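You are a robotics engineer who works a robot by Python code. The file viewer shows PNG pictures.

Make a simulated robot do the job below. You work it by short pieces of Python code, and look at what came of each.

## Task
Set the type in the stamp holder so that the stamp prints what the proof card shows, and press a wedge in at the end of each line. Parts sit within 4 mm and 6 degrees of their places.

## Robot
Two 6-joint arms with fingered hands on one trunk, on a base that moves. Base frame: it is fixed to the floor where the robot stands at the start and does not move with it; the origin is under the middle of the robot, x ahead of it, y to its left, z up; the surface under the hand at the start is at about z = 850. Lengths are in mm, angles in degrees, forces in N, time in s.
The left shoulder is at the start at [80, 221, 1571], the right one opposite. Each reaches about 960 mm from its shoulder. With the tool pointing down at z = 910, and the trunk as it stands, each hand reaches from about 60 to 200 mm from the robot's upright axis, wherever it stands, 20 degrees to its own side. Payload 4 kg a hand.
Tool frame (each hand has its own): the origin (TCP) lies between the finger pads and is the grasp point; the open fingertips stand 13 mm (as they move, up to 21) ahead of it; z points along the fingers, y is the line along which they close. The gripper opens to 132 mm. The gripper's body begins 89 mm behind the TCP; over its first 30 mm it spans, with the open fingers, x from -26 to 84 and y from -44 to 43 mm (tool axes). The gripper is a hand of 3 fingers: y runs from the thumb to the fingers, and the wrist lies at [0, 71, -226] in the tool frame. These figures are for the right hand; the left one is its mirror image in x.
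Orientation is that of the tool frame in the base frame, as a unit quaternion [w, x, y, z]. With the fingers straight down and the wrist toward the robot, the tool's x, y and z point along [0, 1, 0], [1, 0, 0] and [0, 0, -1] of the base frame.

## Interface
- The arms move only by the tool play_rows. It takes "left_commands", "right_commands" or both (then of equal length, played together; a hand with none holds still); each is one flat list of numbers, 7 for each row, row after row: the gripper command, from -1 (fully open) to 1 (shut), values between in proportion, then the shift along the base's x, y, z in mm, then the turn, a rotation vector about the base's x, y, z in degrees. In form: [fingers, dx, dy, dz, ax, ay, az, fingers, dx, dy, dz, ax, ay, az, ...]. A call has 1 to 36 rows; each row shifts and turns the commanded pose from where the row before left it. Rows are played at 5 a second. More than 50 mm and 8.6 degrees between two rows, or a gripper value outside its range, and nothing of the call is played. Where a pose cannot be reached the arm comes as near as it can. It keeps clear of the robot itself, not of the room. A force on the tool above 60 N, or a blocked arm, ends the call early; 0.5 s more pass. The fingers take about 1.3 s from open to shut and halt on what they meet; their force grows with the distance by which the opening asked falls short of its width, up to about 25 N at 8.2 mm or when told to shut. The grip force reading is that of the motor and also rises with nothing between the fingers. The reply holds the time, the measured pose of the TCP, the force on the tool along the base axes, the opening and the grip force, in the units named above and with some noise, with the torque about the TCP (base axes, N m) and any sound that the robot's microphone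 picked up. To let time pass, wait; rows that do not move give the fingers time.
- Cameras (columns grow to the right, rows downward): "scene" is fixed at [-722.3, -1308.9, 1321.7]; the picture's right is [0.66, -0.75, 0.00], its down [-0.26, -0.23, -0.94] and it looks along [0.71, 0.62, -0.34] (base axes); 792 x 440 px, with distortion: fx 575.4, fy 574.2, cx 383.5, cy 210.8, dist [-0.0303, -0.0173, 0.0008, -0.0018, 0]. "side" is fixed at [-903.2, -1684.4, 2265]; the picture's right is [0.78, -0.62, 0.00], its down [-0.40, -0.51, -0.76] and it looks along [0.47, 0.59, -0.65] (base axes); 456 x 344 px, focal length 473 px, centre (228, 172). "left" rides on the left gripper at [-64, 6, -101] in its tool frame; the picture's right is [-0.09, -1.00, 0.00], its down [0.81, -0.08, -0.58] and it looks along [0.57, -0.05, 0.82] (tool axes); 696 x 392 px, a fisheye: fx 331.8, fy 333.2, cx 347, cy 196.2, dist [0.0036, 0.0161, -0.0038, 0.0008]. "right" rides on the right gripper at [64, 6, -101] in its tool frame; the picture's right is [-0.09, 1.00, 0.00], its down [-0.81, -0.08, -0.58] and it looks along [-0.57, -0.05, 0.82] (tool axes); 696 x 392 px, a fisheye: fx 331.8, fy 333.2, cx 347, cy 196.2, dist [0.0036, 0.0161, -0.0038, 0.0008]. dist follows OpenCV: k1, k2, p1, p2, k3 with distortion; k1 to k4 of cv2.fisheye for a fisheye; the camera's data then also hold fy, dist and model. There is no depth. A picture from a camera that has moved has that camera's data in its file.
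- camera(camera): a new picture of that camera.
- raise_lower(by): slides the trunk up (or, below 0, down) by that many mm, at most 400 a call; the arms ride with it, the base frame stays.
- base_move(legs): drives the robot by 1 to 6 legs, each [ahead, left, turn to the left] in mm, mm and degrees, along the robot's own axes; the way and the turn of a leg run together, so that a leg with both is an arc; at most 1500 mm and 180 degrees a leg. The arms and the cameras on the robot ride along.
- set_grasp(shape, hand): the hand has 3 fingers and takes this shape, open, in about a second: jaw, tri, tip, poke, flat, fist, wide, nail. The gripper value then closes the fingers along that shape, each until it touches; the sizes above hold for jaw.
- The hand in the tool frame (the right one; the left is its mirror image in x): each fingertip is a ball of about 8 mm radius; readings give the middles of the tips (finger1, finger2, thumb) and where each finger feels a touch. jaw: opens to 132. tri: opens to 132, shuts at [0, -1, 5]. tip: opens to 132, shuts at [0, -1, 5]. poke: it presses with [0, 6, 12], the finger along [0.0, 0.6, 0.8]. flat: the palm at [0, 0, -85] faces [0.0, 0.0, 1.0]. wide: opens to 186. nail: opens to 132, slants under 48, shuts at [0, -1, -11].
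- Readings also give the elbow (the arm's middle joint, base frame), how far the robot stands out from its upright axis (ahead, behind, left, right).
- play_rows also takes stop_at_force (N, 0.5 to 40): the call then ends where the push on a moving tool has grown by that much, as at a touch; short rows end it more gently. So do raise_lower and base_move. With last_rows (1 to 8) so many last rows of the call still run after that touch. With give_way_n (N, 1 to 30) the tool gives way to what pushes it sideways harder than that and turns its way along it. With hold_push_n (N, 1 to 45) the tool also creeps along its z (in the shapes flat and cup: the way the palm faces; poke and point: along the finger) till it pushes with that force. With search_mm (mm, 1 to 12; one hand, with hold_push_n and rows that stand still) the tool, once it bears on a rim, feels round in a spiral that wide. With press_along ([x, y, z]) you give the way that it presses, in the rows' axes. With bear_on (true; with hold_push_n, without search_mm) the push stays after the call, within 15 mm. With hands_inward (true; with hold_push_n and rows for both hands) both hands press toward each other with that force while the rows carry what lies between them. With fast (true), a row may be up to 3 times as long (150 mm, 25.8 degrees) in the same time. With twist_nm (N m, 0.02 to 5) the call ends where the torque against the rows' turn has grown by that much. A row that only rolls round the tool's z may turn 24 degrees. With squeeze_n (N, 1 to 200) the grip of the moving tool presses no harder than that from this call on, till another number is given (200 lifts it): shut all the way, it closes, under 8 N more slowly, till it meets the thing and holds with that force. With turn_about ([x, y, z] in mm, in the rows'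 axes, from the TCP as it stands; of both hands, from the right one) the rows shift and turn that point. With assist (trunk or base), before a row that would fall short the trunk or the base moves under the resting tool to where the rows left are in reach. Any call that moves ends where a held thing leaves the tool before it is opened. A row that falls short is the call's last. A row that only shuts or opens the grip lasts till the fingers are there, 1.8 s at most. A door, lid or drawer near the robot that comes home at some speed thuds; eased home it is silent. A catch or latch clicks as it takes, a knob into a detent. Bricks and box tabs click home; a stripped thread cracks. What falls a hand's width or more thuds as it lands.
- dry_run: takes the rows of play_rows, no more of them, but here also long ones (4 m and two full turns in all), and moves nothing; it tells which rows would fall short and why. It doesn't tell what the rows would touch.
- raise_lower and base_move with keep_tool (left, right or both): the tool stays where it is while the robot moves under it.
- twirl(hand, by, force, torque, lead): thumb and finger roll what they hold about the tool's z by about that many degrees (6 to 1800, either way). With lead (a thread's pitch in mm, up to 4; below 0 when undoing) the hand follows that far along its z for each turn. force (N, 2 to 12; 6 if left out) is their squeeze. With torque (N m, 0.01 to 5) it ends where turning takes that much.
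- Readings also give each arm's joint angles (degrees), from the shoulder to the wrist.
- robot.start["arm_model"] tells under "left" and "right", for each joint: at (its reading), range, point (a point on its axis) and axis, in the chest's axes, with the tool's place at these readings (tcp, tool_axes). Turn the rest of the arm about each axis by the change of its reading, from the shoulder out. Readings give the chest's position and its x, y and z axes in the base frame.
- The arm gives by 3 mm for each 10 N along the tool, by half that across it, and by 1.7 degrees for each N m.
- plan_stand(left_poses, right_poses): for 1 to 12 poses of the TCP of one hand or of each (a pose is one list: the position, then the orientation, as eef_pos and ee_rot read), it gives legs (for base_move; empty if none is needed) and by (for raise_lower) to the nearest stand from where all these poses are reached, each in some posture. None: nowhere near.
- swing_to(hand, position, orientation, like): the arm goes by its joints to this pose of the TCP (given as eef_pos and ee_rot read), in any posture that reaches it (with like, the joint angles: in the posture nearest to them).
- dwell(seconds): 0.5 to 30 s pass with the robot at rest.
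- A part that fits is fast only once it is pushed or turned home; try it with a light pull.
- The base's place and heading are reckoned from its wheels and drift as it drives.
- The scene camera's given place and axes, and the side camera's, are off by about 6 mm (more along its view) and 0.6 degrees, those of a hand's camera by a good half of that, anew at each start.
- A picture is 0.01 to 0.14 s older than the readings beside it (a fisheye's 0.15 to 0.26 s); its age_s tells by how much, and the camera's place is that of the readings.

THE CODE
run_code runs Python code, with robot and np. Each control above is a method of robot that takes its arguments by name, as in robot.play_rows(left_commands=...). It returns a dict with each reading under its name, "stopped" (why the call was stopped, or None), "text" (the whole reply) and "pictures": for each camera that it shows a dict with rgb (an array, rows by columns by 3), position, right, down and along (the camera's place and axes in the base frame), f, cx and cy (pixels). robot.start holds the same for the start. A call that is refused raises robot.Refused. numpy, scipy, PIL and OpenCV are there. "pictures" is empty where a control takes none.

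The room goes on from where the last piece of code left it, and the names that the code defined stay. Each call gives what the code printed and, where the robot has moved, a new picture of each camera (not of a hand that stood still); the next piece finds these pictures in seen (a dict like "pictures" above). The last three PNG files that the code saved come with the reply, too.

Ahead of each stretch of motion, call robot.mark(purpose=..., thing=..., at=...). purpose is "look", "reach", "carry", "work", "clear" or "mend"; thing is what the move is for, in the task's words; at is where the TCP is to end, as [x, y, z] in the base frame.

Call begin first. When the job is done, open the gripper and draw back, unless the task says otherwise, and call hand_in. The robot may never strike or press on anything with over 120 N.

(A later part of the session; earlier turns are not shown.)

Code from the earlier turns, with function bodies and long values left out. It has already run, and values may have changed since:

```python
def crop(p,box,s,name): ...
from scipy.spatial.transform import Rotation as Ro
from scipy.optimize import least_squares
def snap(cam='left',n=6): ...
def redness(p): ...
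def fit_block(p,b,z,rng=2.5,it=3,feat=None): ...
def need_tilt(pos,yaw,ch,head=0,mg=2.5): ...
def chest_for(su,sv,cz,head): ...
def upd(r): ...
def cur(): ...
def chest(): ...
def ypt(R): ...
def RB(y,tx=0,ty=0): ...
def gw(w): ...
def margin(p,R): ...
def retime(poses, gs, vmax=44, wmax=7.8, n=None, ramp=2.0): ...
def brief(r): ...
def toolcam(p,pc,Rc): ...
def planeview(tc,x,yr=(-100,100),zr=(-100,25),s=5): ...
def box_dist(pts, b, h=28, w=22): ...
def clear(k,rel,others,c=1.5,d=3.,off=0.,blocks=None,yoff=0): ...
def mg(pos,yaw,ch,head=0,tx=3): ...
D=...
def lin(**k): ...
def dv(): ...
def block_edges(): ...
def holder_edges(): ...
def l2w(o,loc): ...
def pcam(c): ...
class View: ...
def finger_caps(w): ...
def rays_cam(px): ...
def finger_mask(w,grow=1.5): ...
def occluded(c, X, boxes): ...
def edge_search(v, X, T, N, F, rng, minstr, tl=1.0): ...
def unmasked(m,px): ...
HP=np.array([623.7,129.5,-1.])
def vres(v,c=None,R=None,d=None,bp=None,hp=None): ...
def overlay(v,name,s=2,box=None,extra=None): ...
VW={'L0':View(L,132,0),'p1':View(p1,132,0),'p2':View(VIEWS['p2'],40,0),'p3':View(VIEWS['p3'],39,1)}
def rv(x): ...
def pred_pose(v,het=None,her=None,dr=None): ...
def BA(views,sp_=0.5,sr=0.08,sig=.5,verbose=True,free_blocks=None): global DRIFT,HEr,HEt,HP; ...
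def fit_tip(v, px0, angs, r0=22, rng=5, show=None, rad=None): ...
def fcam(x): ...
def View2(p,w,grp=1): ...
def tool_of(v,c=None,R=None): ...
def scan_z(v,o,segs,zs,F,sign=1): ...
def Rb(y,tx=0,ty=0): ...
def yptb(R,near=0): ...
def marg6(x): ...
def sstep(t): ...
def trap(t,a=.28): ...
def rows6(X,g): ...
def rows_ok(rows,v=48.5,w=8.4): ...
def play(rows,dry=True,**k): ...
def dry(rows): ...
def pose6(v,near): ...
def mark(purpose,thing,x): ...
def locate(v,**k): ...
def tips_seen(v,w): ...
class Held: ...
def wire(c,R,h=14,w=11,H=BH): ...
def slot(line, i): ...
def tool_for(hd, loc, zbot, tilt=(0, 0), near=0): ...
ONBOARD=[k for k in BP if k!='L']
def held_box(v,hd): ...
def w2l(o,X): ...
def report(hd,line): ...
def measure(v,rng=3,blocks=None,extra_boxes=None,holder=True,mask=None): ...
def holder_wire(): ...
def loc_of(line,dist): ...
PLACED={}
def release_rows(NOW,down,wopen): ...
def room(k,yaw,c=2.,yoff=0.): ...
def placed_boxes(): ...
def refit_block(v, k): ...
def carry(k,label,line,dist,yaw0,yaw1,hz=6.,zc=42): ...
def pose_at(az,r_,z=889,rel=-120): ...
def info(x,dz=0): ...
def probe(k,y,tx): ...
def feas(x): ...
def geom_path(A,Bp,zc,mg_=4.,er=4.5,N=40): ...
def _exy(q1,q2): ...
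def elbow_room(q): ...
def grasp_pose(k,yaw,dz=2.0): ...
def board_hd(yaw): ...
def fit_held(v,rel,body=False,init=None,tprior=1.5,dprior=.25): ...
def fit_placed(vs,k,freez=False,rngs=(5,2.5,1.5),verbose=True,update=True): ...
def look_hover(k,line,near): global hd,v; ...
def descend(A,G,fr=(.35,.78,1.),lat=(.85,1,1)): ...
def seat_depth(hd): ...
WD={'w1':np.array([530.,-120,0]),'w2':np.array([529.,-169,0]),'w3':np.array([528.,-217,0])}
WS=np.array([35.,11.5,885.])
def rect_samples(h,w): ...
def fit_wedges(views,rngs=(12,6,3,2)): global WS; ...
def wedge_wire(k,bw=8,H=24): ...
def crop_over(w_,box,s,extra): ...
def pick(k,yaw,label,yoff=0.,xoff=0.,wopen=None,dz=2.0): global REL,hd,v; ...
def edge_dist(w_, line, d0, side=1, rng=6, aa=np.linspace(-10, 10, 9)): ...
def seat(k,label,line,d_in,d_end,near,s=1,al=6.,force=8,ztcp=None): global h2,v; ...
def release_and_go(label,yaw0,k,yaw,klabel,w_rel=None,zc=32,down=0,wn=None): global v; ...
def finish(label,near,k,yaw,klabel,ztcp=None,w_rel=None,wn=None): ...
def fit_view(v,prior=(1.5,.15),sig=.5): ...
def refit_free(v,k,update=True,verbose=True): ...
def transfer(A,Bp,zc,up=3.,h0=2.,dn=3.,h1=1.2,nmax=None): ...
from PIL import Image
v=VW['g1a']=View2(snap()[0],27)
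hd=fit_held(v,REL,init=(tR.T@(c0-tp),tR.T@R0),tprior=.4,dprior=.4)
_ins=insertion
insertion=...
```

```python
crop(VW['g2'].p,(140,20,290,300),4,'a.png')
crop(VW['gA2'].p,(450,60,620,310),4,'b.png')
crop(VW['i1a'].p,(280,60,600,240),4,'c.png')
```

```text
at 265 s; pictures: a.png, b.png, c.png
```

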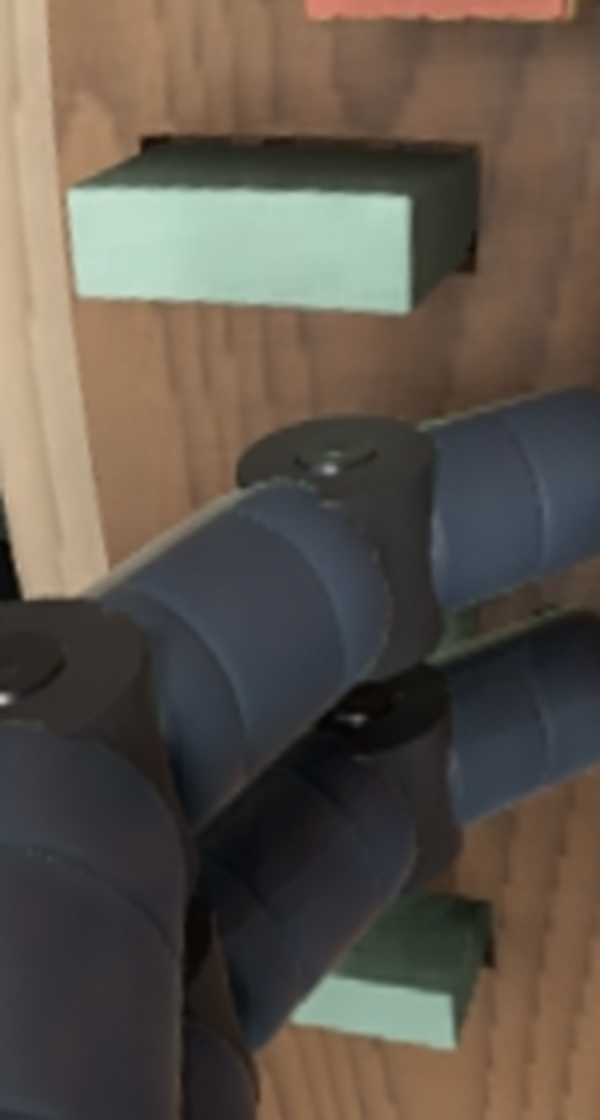

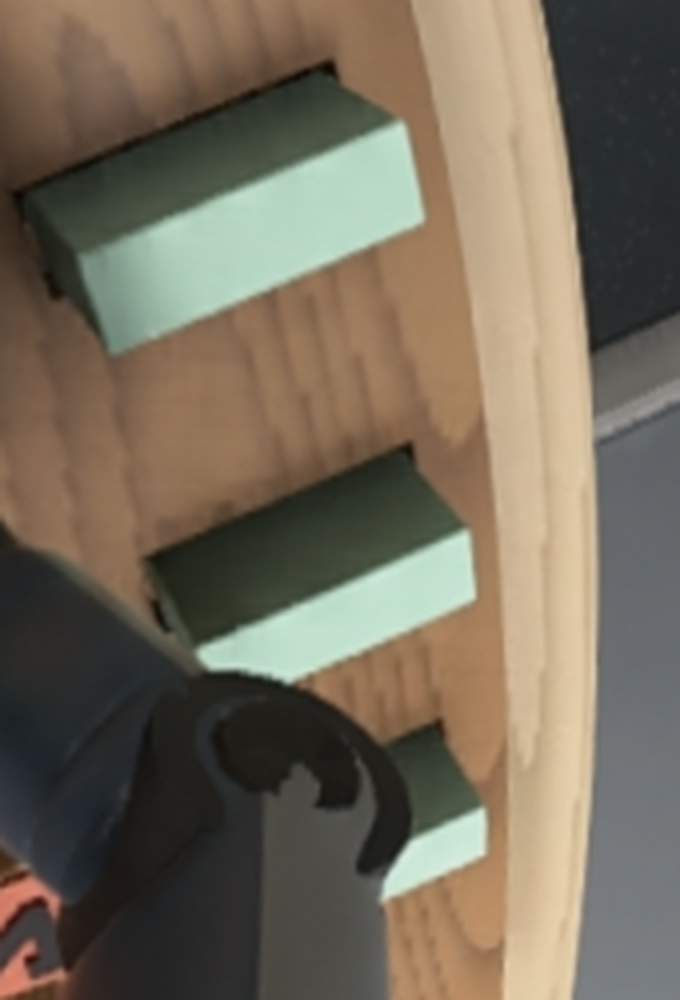

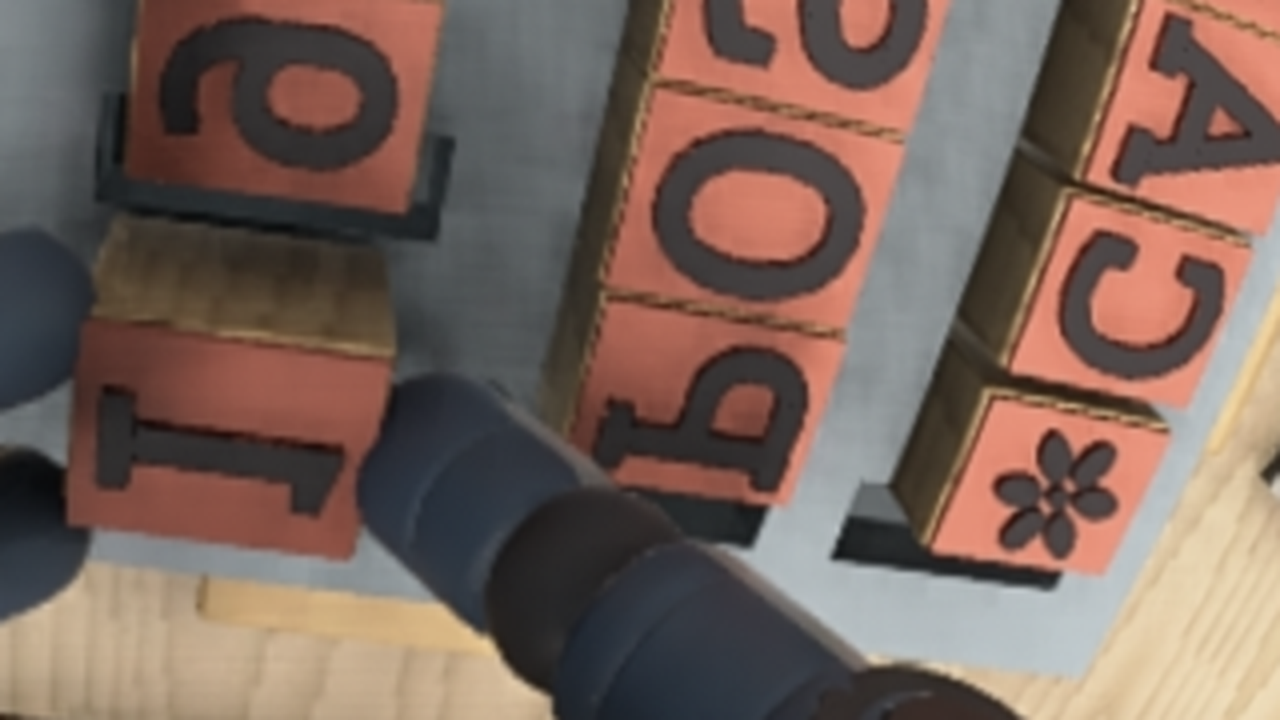

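```python
WL,WT_,WH=35.4,11.0,23.
WYAW=14.2; WOFF=np.array([-6.,-.35])
def wgrasp(k,dz=1.5):
    o=WD[k]; yaw=180+o[2]+WYAW; R=Rb(yaw,2,0); return np.r_[np.array([o[0],o[1],WS[2]])-R@[*WOFF,dz],yaw,2,0]
SLOT={1:162.65,2:162.65,3:95.75}
def wtool(hd,line,du,dd,zbot,tu=0,tv=0,corner=None):
    # tool pose for the wedge's bottom centre (or a bottom corner) at slot centre + (du across, dd toward the right end)
    R=rv([0,0,HP[2]])@rv([tu,tv,0]); cr=np.zeros(3) if corner is None else np.array([corner[0]*WL/2,corner[1]*WT_/2,0])
    bot=l2w(HP,[*(loc_of(line,SLOT[line]+dd)+[du,0]+cr[:2]),D['zt']+zbot])-R@cr; c=bot+R@[0,0,WH]; tR=R@hd.tR.T
    return np.r_[c-tR@hd.tc,yptb(tR,193)]
h0=Held(); G=wgrasp('w1'); h0.tc=np.r_[WOFF,1.5]; h0.tR=Rb(*G[3:]).T@rv([0,0,WD['w1'][2]])
for k in WD:
    G=wgrasp(k); print(k,G.round(1),info(G),info(G+[0,0,45,0,0,0]),feas(G)[2].round(0))
for l in (1,2,3):
    for tu,tv in ((0,0),(6,6),(6,-6)):
        x=wtool(h0,l,0,0,0,tu,tv); print(l,tu,tv,x.round(1),info(x),feas(x)[2].round(0))
NOW=pose6(v,180); H=wgrasp('w1')+[0,0,25,0,0,0]
X=transfer(NOW,H,D['zb']+32,up=2.5,h0=1.7,dn=3,h1=.6); print(X.round(1)); print(dry(rows6(X,.4)))
X2=np.vstack([X,wgrasp('w1'),wgrasp('w1')+[0,0,40,0,0,0],wgrasp('w2')+[0,0,40,0,0,0],wgrasp('w2'),wgrasp('w3')+[0,0,40,0,0,0],wgrasp('w3')]); print(dry(rows6(X2,.4)))
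```

```text
w1 [ 531.4 -118.7  880.4  192.9    2.     0. ] (13, 89) (13, 92) [ 93. -27.   0. 105.  39. -67.  99.]
w2 [ 530.1 -168.8  880.4  192.9    2.     0. ] (16, 88) (16, 90) [ 91. -34.   0. 108.  40. -62.  99.]
w3 [ 528.8 -218.8  880.4  192.9    2.     0. ] (21, 77) (21, 80) [ 85. -41.   0. 111.  41. -56. 100.]
1 0 0 [678.1  33.2 898.4 192.8   2.    0. ] (32, 149) [ 75.   1.   0.  84.  33. -62. 120.]
1 6 6 [680.6  30.6 897.4 193.3   6.3  -7.3] (37, 143) [ 69.  -1.   0.  86.  22. -57. 126.]
1 6 -6 [675.5  30.7 897.7 192.7  -5.3  -4.4] (30, 126) [ 77.  -4.   0.  87.  40. -55. 112.]
2 0 0 [630.1  34.4 898.4 192.8   2.    0. ] (25, 133) [ 82.  -2.   0.  87.  35. -66. 114.]
2 6 6 [632.6  31.8 897.4 193.3   6.3  -7.3] (30, 125) [ 76.  -5.   0.  89.  25. -60. 119.]
2 6 -6 [627.5  31.9 897.7 192.7  -5.3  -4.4] (22, 118) [ 84.  -7.   0.  90.  42. -60. 105.]
3 0 0 [583.   69.  898.4 192.8   2.    0. ] (16, 141) [ 90.   1.   0.  83.  37. -70. 106.]
3 6 6 [585.4  66.4 897.4 193.3   6.3  -7.3] (21, 132) [ 85.  -2.   0.  87.  29. -64. 109.]
3 6 -6 [580.4  66.5 897.7 192.7  -5.3  -4.4] (13, 126) [ 93.  -3.   0.  86.  45. -66.  97.]
[[ 583.4   92.5  891.5  181.4    1.2   -0.3]
 [ 583.4   92.5  901.3  181.4    1.2   -0.3]
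 [ 583.2   91.5  916.6  181.5    1.2   -0.3]
 [ 579.    74.4  919.5  182.4    1.3   -0.3]
 [ 569.5   36.2  919.5  184.5    1.4   -0.2]
 [ 558.   -10.8  919.5  187.     1.6   -0.1]
 [ 546.4  -57.7  919.5  189.6    1.8   -0.1]
 [ 536.6  -97.8  915.8  191.8    1.9   -0. ]
 [ 531.8 -117.   909.   192.8    2.    -0. ]
 [ 531.4 -118.7  905.4  192.9    2.     0. ]]
True
True
at 265 s; pictures: scene, side
```

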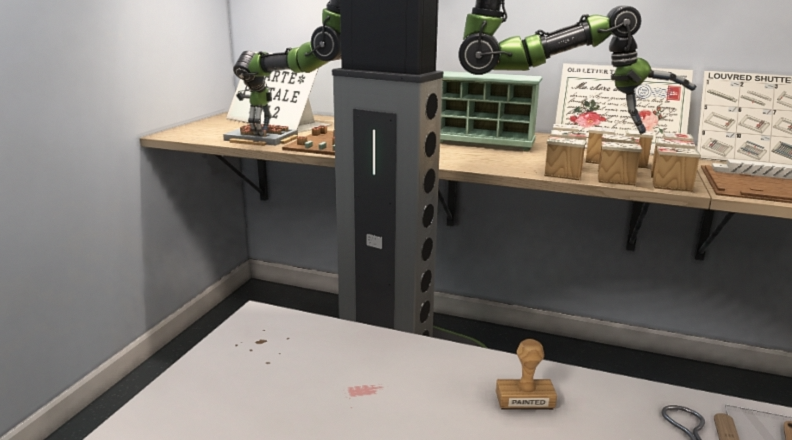

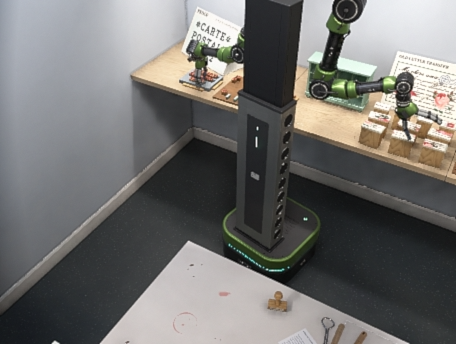

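```python
def go_wedge(k,A,g0,zc=None,up=2.5,h0=1.7):
    global v
    H=wgrasp(k)+[0,0,25,0,0,0]
    X=transfer(A,H,zc or D['zb']+32,up=up,h0=h0,dn=3,h1=.6); g=np.full(len(X)-1,gw(42)); g[:2]=g0; r2=rows6(X,g)
    if not dry(r2): print(X.round(1)); return False
    mark('reach','wedge',H); r=play(r2)
    if r['stopped']: return False
    v=VW['h'+k]=View2(snap()[0],42); locate(v,blocks=ONBOARD,holder=False); print('tool',pose6(v,193).round(2),'aim',H.round(2)); return True
NOW=pose6(v,180); rows,A=release_rows(NOW,0,31.0)
mark('clear','type 1',A); r=play(rows)
go_wedge('w1',A,gw(31.0))
o=WD['w1']; overlay(v,'a.png',3,box=(150,10,560,300),extra=wire(np.array([o[0],o[1],WS[2]]),rv([0,0,o[2]]),WL/2,WT_/2,16.4))
```

```text
t 267.2 stop None uvz [583.7  93.3 892.1] ypt [-178.4     1.11   -0.23] F [-1.7  0.   1.1] w 30.0 gf 0.0 tips [[-11.1, 24.1, 6.8], [12.3, 23.5, 6.0], [0.2, -24.2, 3.2]] q [92.6, 6.9, 0.0, 75.2, 39.2, -76.6, 93.7]
   | left_touch: [-, -, [-0.5, -34.7, 1.1]]
t 270.4 stop None uvz [ 531.7 -118.2  903.8] ypt [-166.68    1.95   -0.02] F [-0.5 -0.9 -0.1] w 42.2 gf 0.1 tips [[-11.8, 28.9, 4.7], [11.7, 29.1, 6.0], [0.2, -30.4, 3.8]] q [95.1, -28.1, 0.0, 109.2, 37.6, -70.5, 100.9]
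fit n 89 med 0.22 dc [0.38 0.24 0.8 ] dr [-0.23  0.13 -0.13]
tool [ 532.   -118.9   904.84  193.06    2.2    -0.26] aim [ 531.41 -118.74  905.38  192.9     2.      0.  ]
at 270 s; pictures: scene, left, side, a.png
```

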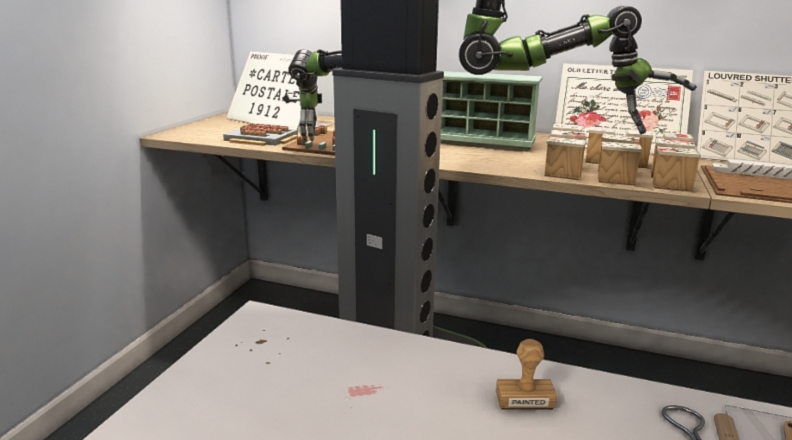

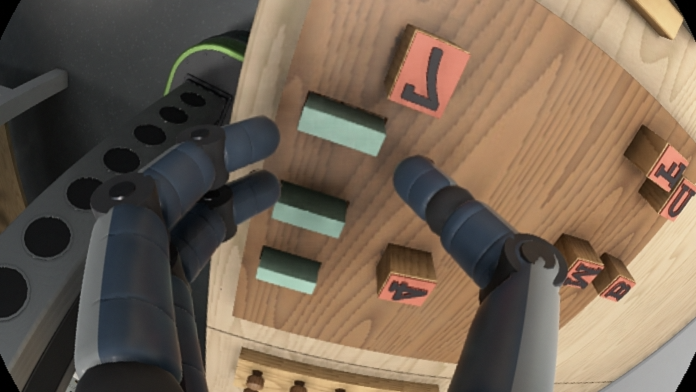

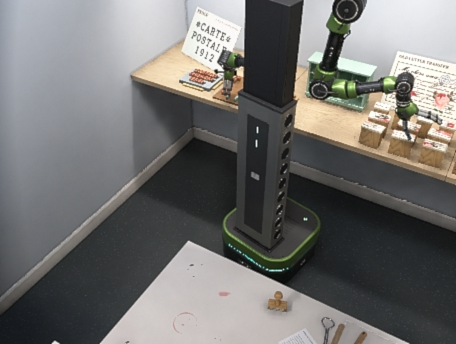

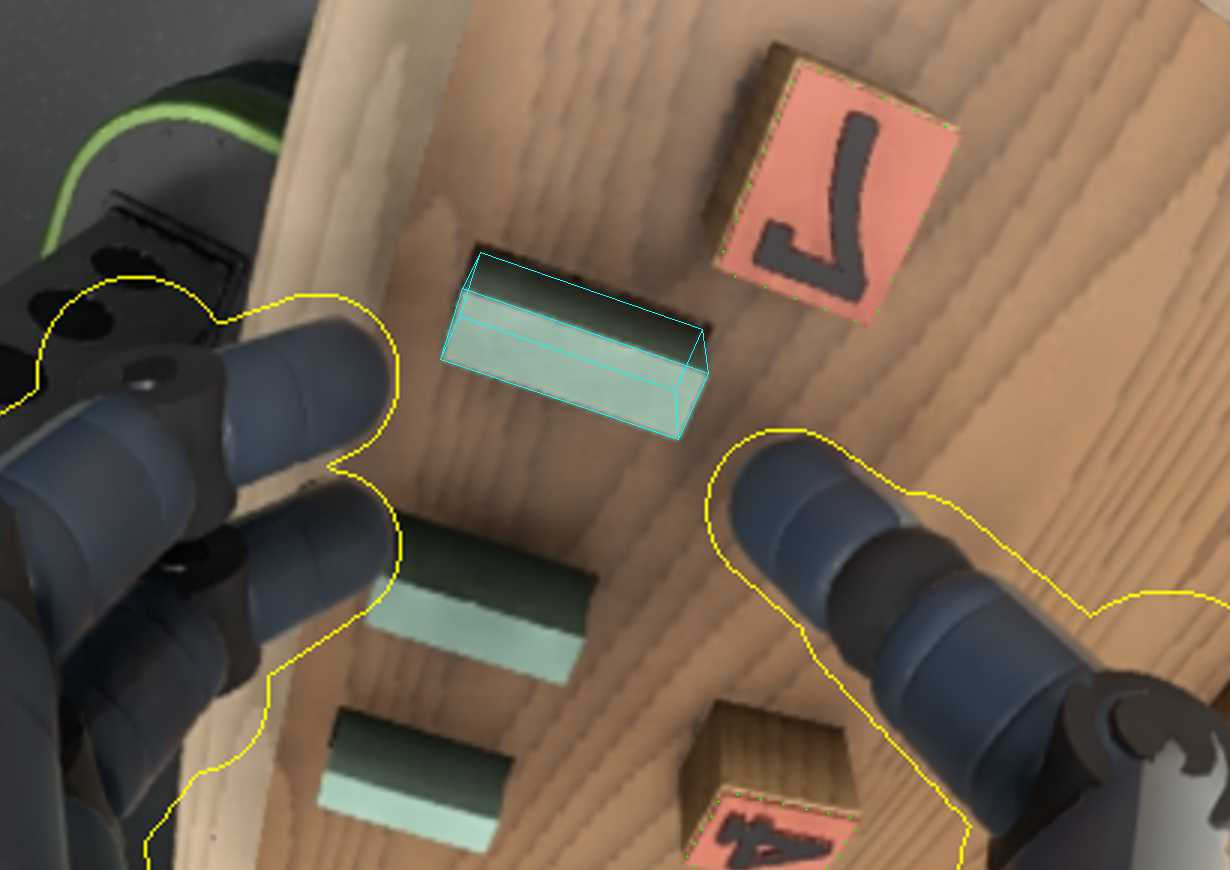

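```python
def fit_wedge(v,init,body=False,tprior=(1.5,1.5),dprior=.5,freeH=False,bodyF='gb',verbose=True,Hvis=None):
    global WH
    tp,tR=tool_of(v); c0=tp+tR@init[0]; Rb0=tR@init[1]; c,R=c0.copy(),Rb0.copy(); h,w=WL/2,WT_/2; Hh=WH
    cs=np.array([[h,w,0],[h,-w,0],[-h,-w,0],[-h,w,0]]); ns=[(1,0,0),(0,-1,0),(-1,0,0),(0,1,0)]
    F=v.f[...,1]+2*(v.f[...,1]-v.f[...,0]); Fb=2*v.f[...,1]-v.f[...,0]-v.f[...,2]; fm=finger_mask(v.w,-1.5)
    for rng in (7,4,2,1.5):
        LX=[];PX=[];NN=[];WT=[];BT=[]
        for k in range(4):
            a,b=cs[k],cs[(k+1)%4]; m=18 if k%2 else 7; t=np.linspace(.08 if k%2 else .15,.92 if k%2 else .85,m)[:,None]; loc=a*(1-t)+b*t; T=np.tile((b-a)/np.linalg.norm(b-a),(m,1)); N=np.tile(ns[k],(m,1))
            px,n,st,ok,_=edge_search(v,loc@R.T+c,T@R.T,N@R.T,F,rng,6,tl=.8)
            LX.append(loc[ok]);PX.append(px[ok]);NN.append(n[ok]);WT.append(np.where(unmasked(fm,px[ok]+n[ok]),1,.4));BT.append(np.zeros(ok.sum()))
        if body:
            a,b=cs[3],cs[0]; e=np.array([1.,0,0]); dz=np.array([0,0,-1.]); hv=Hvis or Hh
            for j,(A_,B_,N_) in enumerate(((a+dz*Hh,b+dz*Hh,(0,0,-1)),(a+dz*hv*.3,a+dz*hv*.95,-e),(b+dz*hv*.3,b+dz*hv*.95,e))):
                if j==0 and Hvis: continue
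                m=14 if j==0 else 8; t=np.linspace(.08,.92,m)[:,None]; loc=A_*(1-t)+B_*t; T=np.tile((B_-A_)/np.linalg.norm(B_-A_),(m,1)); N=np.tile(N_,(m,1))
                px,n,st,ok,_=edge_search(v,loc@R.T+c,T@R.T,N@R.T,Fb,rng+1,1.5,tl=.8)
                ok&=unmasked(finger_mask(v.w,0),px)
                LX.append(loc[ok]);PX.append(px[ok]);NN.append(n[ok]);WT.append(np.full(ok.sum(),.7));BT.append(np.full(ok.sum(),float(j==0)))
        LX,PX,NN,WT,BT=map(np.concatenate,(LX,PX,NN,WT,BT))
        def f(x):
            Rn=rv(x[3:6])@R; L=LX.copy(); L[:,2]-=BT*x[6]; e=((v.pr(L@Rn.T+c+x[:3])-PX)*NN).sum(1)*WT/.9; e=np.sign(e)*np.sqrt(2*.3*(np.sqrt(1+e*e/.3)-1))
            return np.r_[e,(c+x[:3]-c0)/[2,2,dprior],np.degrees(Ro.from_matrix(Rn@Rb0.T).as_rotvec())/[tprior[0],tprior[1],3],x[6]/(20 if freeH else .01)]
        s=least_squares(f,np.zeros(7)); c=c+s.x[:3]; R=rv(s.x[3:6])@R; Hh+=s.x[6]
    hd=Held(); hd.c,hd.R=c,R; hd.tc=tR.T@(c-tp); hd.tR=tR.T@R; hd.n=len(LX); hd.med=np.median(abs(s.fun[:len(LX)]))*.9; hd.px=PX; hd.H=Hh
    hd.eul=Ro.from_matrix(R).as_euler('xyz',degrees=True)
    if verbose: print('wedge: top',c.round(2),'rot xyz',hd.eul.round(2),'in tool',hd.tc.round(2),'H',round(Hh,2),'n',hd.n,'bottom pts',int(BT.sum()),'med',round(hd.med,2))
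    return hd
GW=gw(28)
def wpick(k,dz=1.5):
    global v,hd
    v=VW['h'+k]; NOW=pose6(v,193); tp,tR=tool_of(v); o=WD[k]
    h_=fit_wedge(v,(tR.T@(np.array([o[0],o[1],WS[2]])-tp),tR.T@rv([0,0,o[2]])),tprior=(.05,.05),dprior=.05)
    WD[k]=np.array([h_.c[0],h_.c[1],h_.eul[2]]); G=wgrasp(k,dz)
    rows=rows6(descend(NOW,G),gw(42))+[[gw(42),0,0,0,0,0,0]]
    mark('reach','wedge',G); r=play(rows+[[GW,0,0,0,0,0,0]],squeeze_n=8)
    v=VW['g'+k]=View2(snap()[0],32); locate(v,blocks=ONBOARD,holder=False); print('tool',pose6(v,193).round(2),'aim',G.round(2))
    tp,tR=tool_of(v); o=WD[k]
    hd=fit_wedge(v,(tR.T@(np.array([o[0],o[1],WS[2]])-tp),tR.T@rv([0,0,o[2]])),tprior=(1,.4),dprior=.3)
    overlay(v,'a.png',4,box=(220,60,480,260),extra=wire(hd.c,hd.R,WL/2,WT_/2,16.4))
wpick('w1')
```

```text
wedge: top [ 530.44 -112.86  878.87] rot xyz [-0.   -0.   -1.24] in tool [-6.12 -0.84 25.99] H 23.0 n 50 bottom pts 0 med 0.11
t 272.8 stop None uvz [ 532.5 -117.8  878.7] ypt [-166.68    1.95   -0.02] F [1.8 0.3 0.8] w 28.3 gf 3.4 tips [[-11.2, 25.5, 5.4], [12.2, 17.2, 4.9], [0.0, -24.0, 3.9]] q [95.2, -27.0, 0.0, 104.4, 38.5, -67.6, 98.3]
   | left_touch: [[-9.9, 18.9, 5.2], -, [-2.1, -16.1, 4.6]]
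fit n 76 med 0.2 dc [-0.27  0.89 -0.46] dr [-0.12  0.19 -0.01]
tool [ 531.62 -117.48  880.87  193.02    2.19   -0.36] aim [ 531.5  -118.77  880.38  192.96    2.      0.  ]
wedge: top [ 528.83 -113.79  878.93] rot xyz [-0.85 -0.05 -3.2 ] in tool [-4.21  1.8   2.05] H 23.0 n 49 bottom pts 0 med 0.17
at 273 s; pictures: scene, left, side, a.png
```

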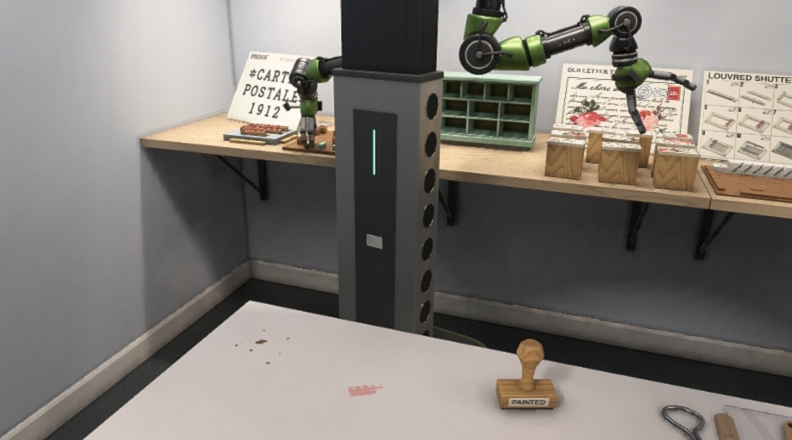

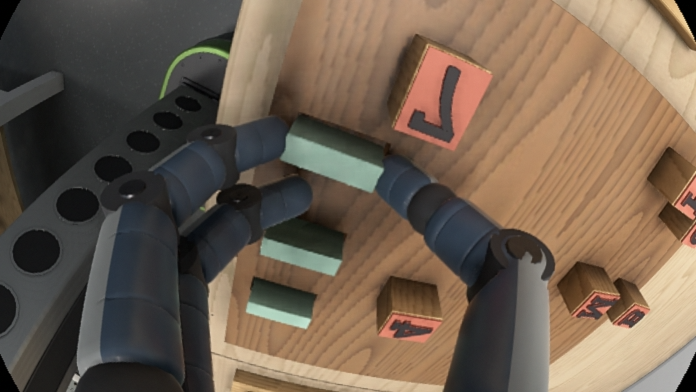

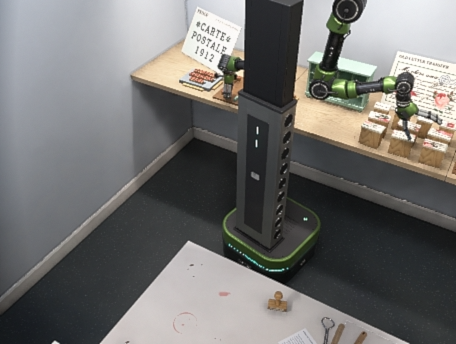

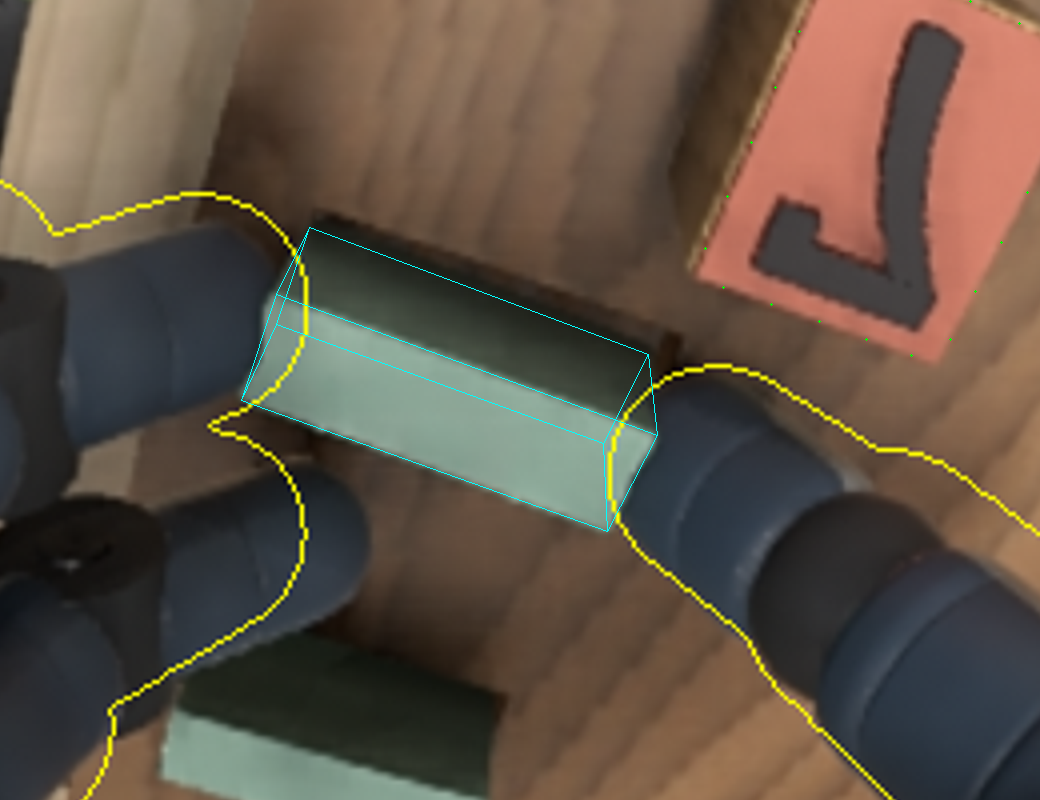

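```python
GW=gw(23)
def wbox(v,hd):
    tp,tR=tool_of(v); c=tp+tR@hd.tc; R=tR@hd.tR; yaw=np.degrees(np.arctan2(R[1,0],R[0,0])); m=c-R[:,2]*WH/2
    return ([m[0],m[1],yaw],(19.2,7.),c[2]-WH-1.5,c[2]+1.5)
WSET={}
def wset_boxes(): return [([*l2w(HP,[*loc_of(l,SLOT[l]),0])[:2],HP[2]],(18.7,6.5),D['zt']-2,D['zt']+h_+.5) for l,h_ in WSET.items()]
def wreport(hd,line):
    bot=w2l(HP,hd.c-hd.R[:,2]*hd.H); top=w2l(HP,hd.c); L_=(D['l7'] if line<3 else D['l4'])/2
    print('bottom: across',round(bot[0]-(2-line)*D['pitch'],2),'right of slot middle',round(L_-bot[1]-SLOT[line],2),'above rim',round(bot[2]-D['zt'],2),'| top: across',round(top[0]-(2-line)*D['pitch'],2),'right',round(L_-top[1]-SLOT[line],2),'above rim',round(top[2]-D['zt'],2),'rot',(hd.eul-[0,0,HP[2]]).round(2))
def wview(name,hd=None,w=32):
    global v
    v=VW[name]=View2(snap()[0],w)
    fm=finger_mask(w)
    for rng in (9,5,3,2): n=measure(v,rng,blocks=[],extra_boxes=([wbox(v,hd)] if hd else [])+placed_boxes()+wset_boxes()); e=fit_view(v)
    cp,Rp=pred_pose(v); print('holder fit',n,round(e,2),'dc',(v.c-cp).round(2),'tool',pose6(v,193).round(2))
def wcarry(k,line,dd=10,zbot=8):
    global hd
    NOW=pose6(v,193); H=wtool(hd,line,-1,dd,zbot)
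    X=transfer(NOW,H,D['zb']+39,up=3.5,h0=2.4,dn=3.2,h1=1.0); rows=rows6(X,GW); print(len(rows),'rows')
    if not dry(rows): print(X.round(1)); return False
    mark('carry','wedge',H); r=play(rows)
    if r['stopped']: return False
    wview('i'+k,hd); return True
wcarry('w1',2)
h1=fit_wedge(v,(hd.tc,hd.tR),tprior=(2,1),dprior=.5); wreport(h1,2)
overlay(v,'a.png',4,box=(220,60,480,260),extra=wire(h1.c,h1.R,WL/2,WT_/2,WH)); crop(v.p,(220,60,480,260),4,'b.png')
```

```text
10 rows
t 276.2 stop None uvz [632.1  25.9 904.6] ypt [-165.34    1.85   -0.6 ] F [-0.4  0.1  0.8] w 28.3 gf 7.8 tips [[-11.2, 25.5, 5.4], [12.1, 14.6, 2.7], [0.2, -22.1, 4.0]] q [81.8, -4.1, 0.0, 90.3, 33.4, -65.5, 116.4]
   | left_touch: [[-9.7, 20.0, 5.1], -, [-2.2, -14.3, 4.4]]
holder fit 60 0.05 dc [-0.7   0.3  -2.29] tool [630.61  25.72 906.26 194.45   1.74  -0.72]
wedge: top [627.22  29.58 904.04] rot xyz [ 1.14 -0.61 -3.11] in tool [-4.56  2.25  2.34] H 23.0 n 41 bottom pts 0 med 0.36
bottom: across -1.36 right of slot middle 10.29 above rim 7.14 | top: across -1.62 right 10.73 above rim 30.13 rot [ 1.14 -0.61 -1.71]
at 276 s; pictures: scene, left, side, a.png, b.png
```

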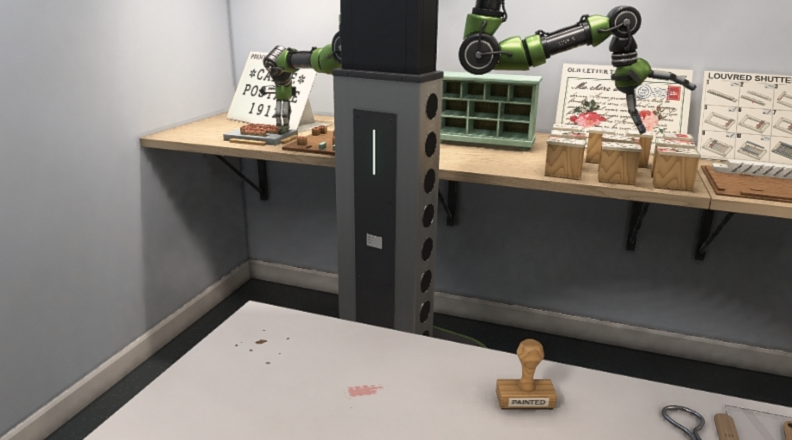

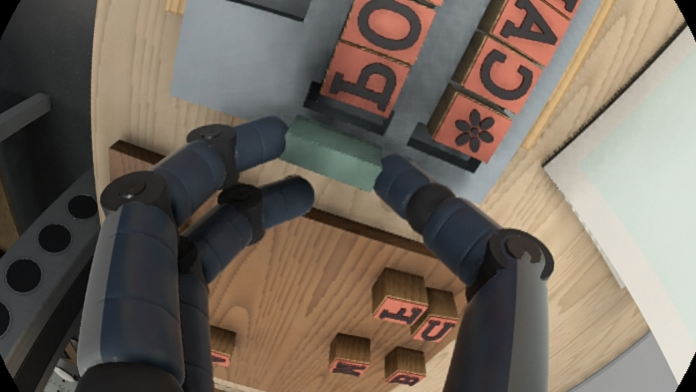

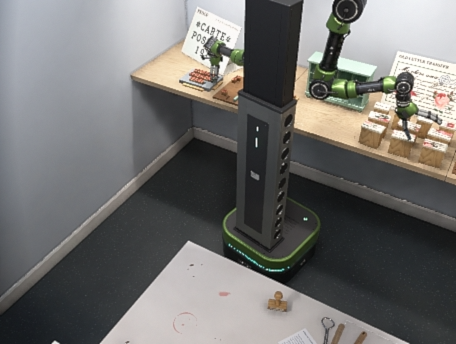

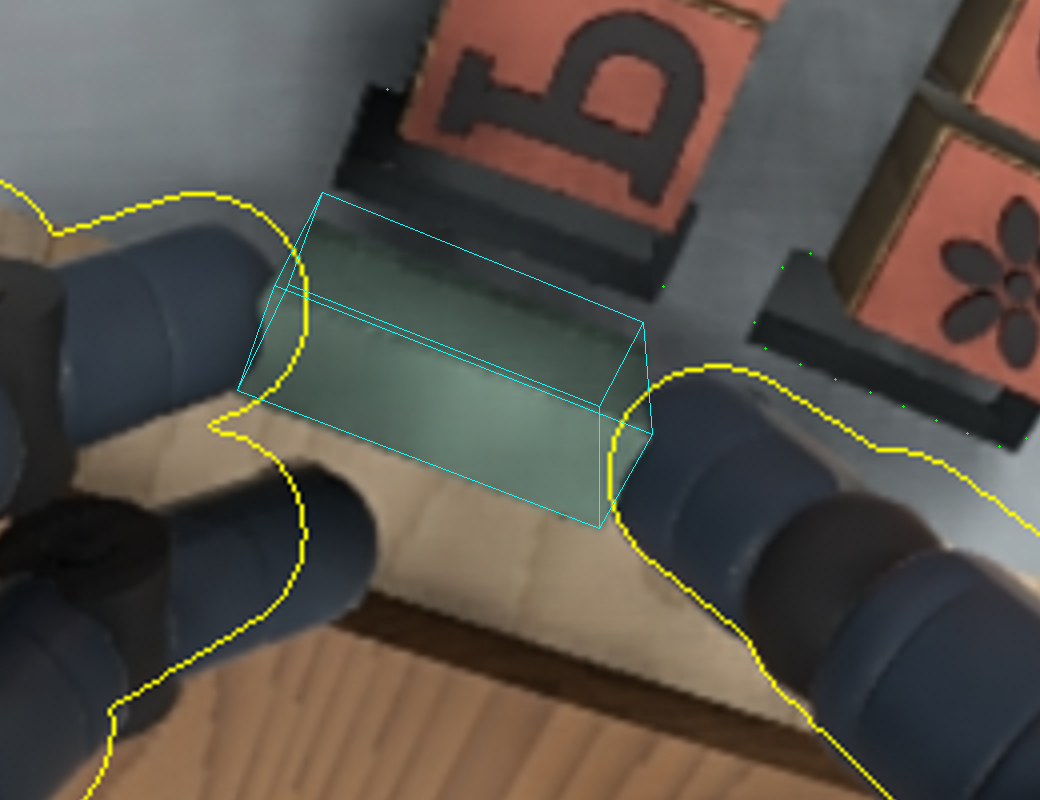

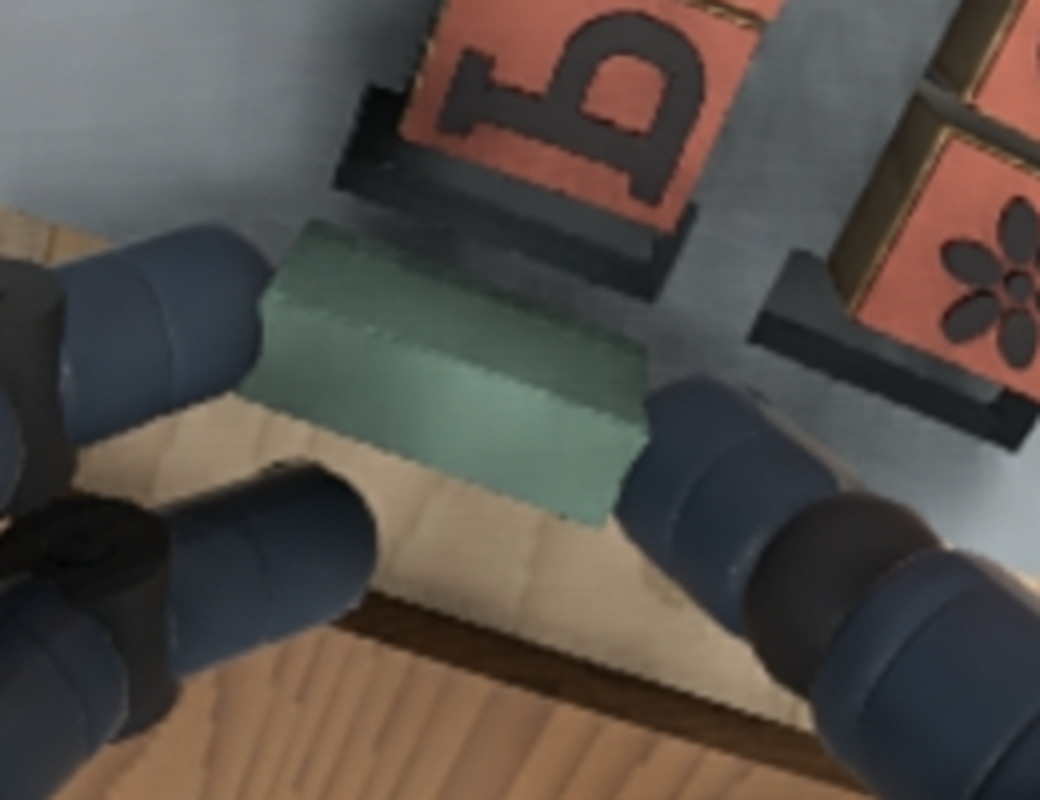

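```python
Fb=2*v.f[...,1]-v.f[...,0]-v.f[...,2]
im=np.clip(Fb*5+20,0,255).astype(np.uint8); Image.fromarray(im).crop((260,95,410,210)).resize((1200,920),Image.BICUBIC).save('a.png')
im=np.clip((v.p['rgb'].astype(float)-20)*2.2,0,255).astype(np.uint8); Image.fromarray(im).crop((260,65,450,210)).resize((190*7,145*7),Image.BICUBIC).save('b.png')
for H0 in (17,19,21):
    WH=H0
    h1=fit_wedge(v,(hd.tc+[0,.7,0],hd.tR),body=True,freeH=True,tprior=(5,1),dprior=.5); wreport(h1,2)
WH=h1.H
overlay(v,'c.png',6,box=(260,95,410,210),extra=wire(h1.c,h1.R,WL/2,WT_/2,WH))
```

```text
wedge: top [627.02  29.59 904.1 ] rot xyz [ 1.95 -0.8  -2.72] in tool [-4.62  2.45  2.29] H 16.7 n 70 bottom pts 14 med 0.31
bottom: across -1.58 right of slot middle 10.17 above rim 13.5 | top: across -1.82 right 10.73 above rim 30.19 rot [ 1.95 -0.8  -1.33]
wedge: top [627.02  29.59 904.1 ] rot xyz [ 1.95 -0.8  -2.72] in tool [-4.62  2.45  2.29] H 16.7 n 70 bottom pts 14 med 0.31
bottom: across -1.58 right of slot middle 10.17 above rim 13.5 | top: across -1.82 right 10.73 above rim 30.19 rot [ 1.95 -0.8  -1.33]
wedge: top [627.02  29.59 904.1 ] rot xyz [ 1.95 -0.8  -2.72] in tool [-4.62  2.45  2.29] H 16.7 n 70 bottom pts 14 med 0.31
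bottom: across -1.58 right of slot middle 10.17 above rim 13.5 | top: across -1.82 right 10.73 above rim 30.19 rot [ 1.95 -0.8  -1.33]
at 276 s; pictures: a.png, b.png, c.png
```

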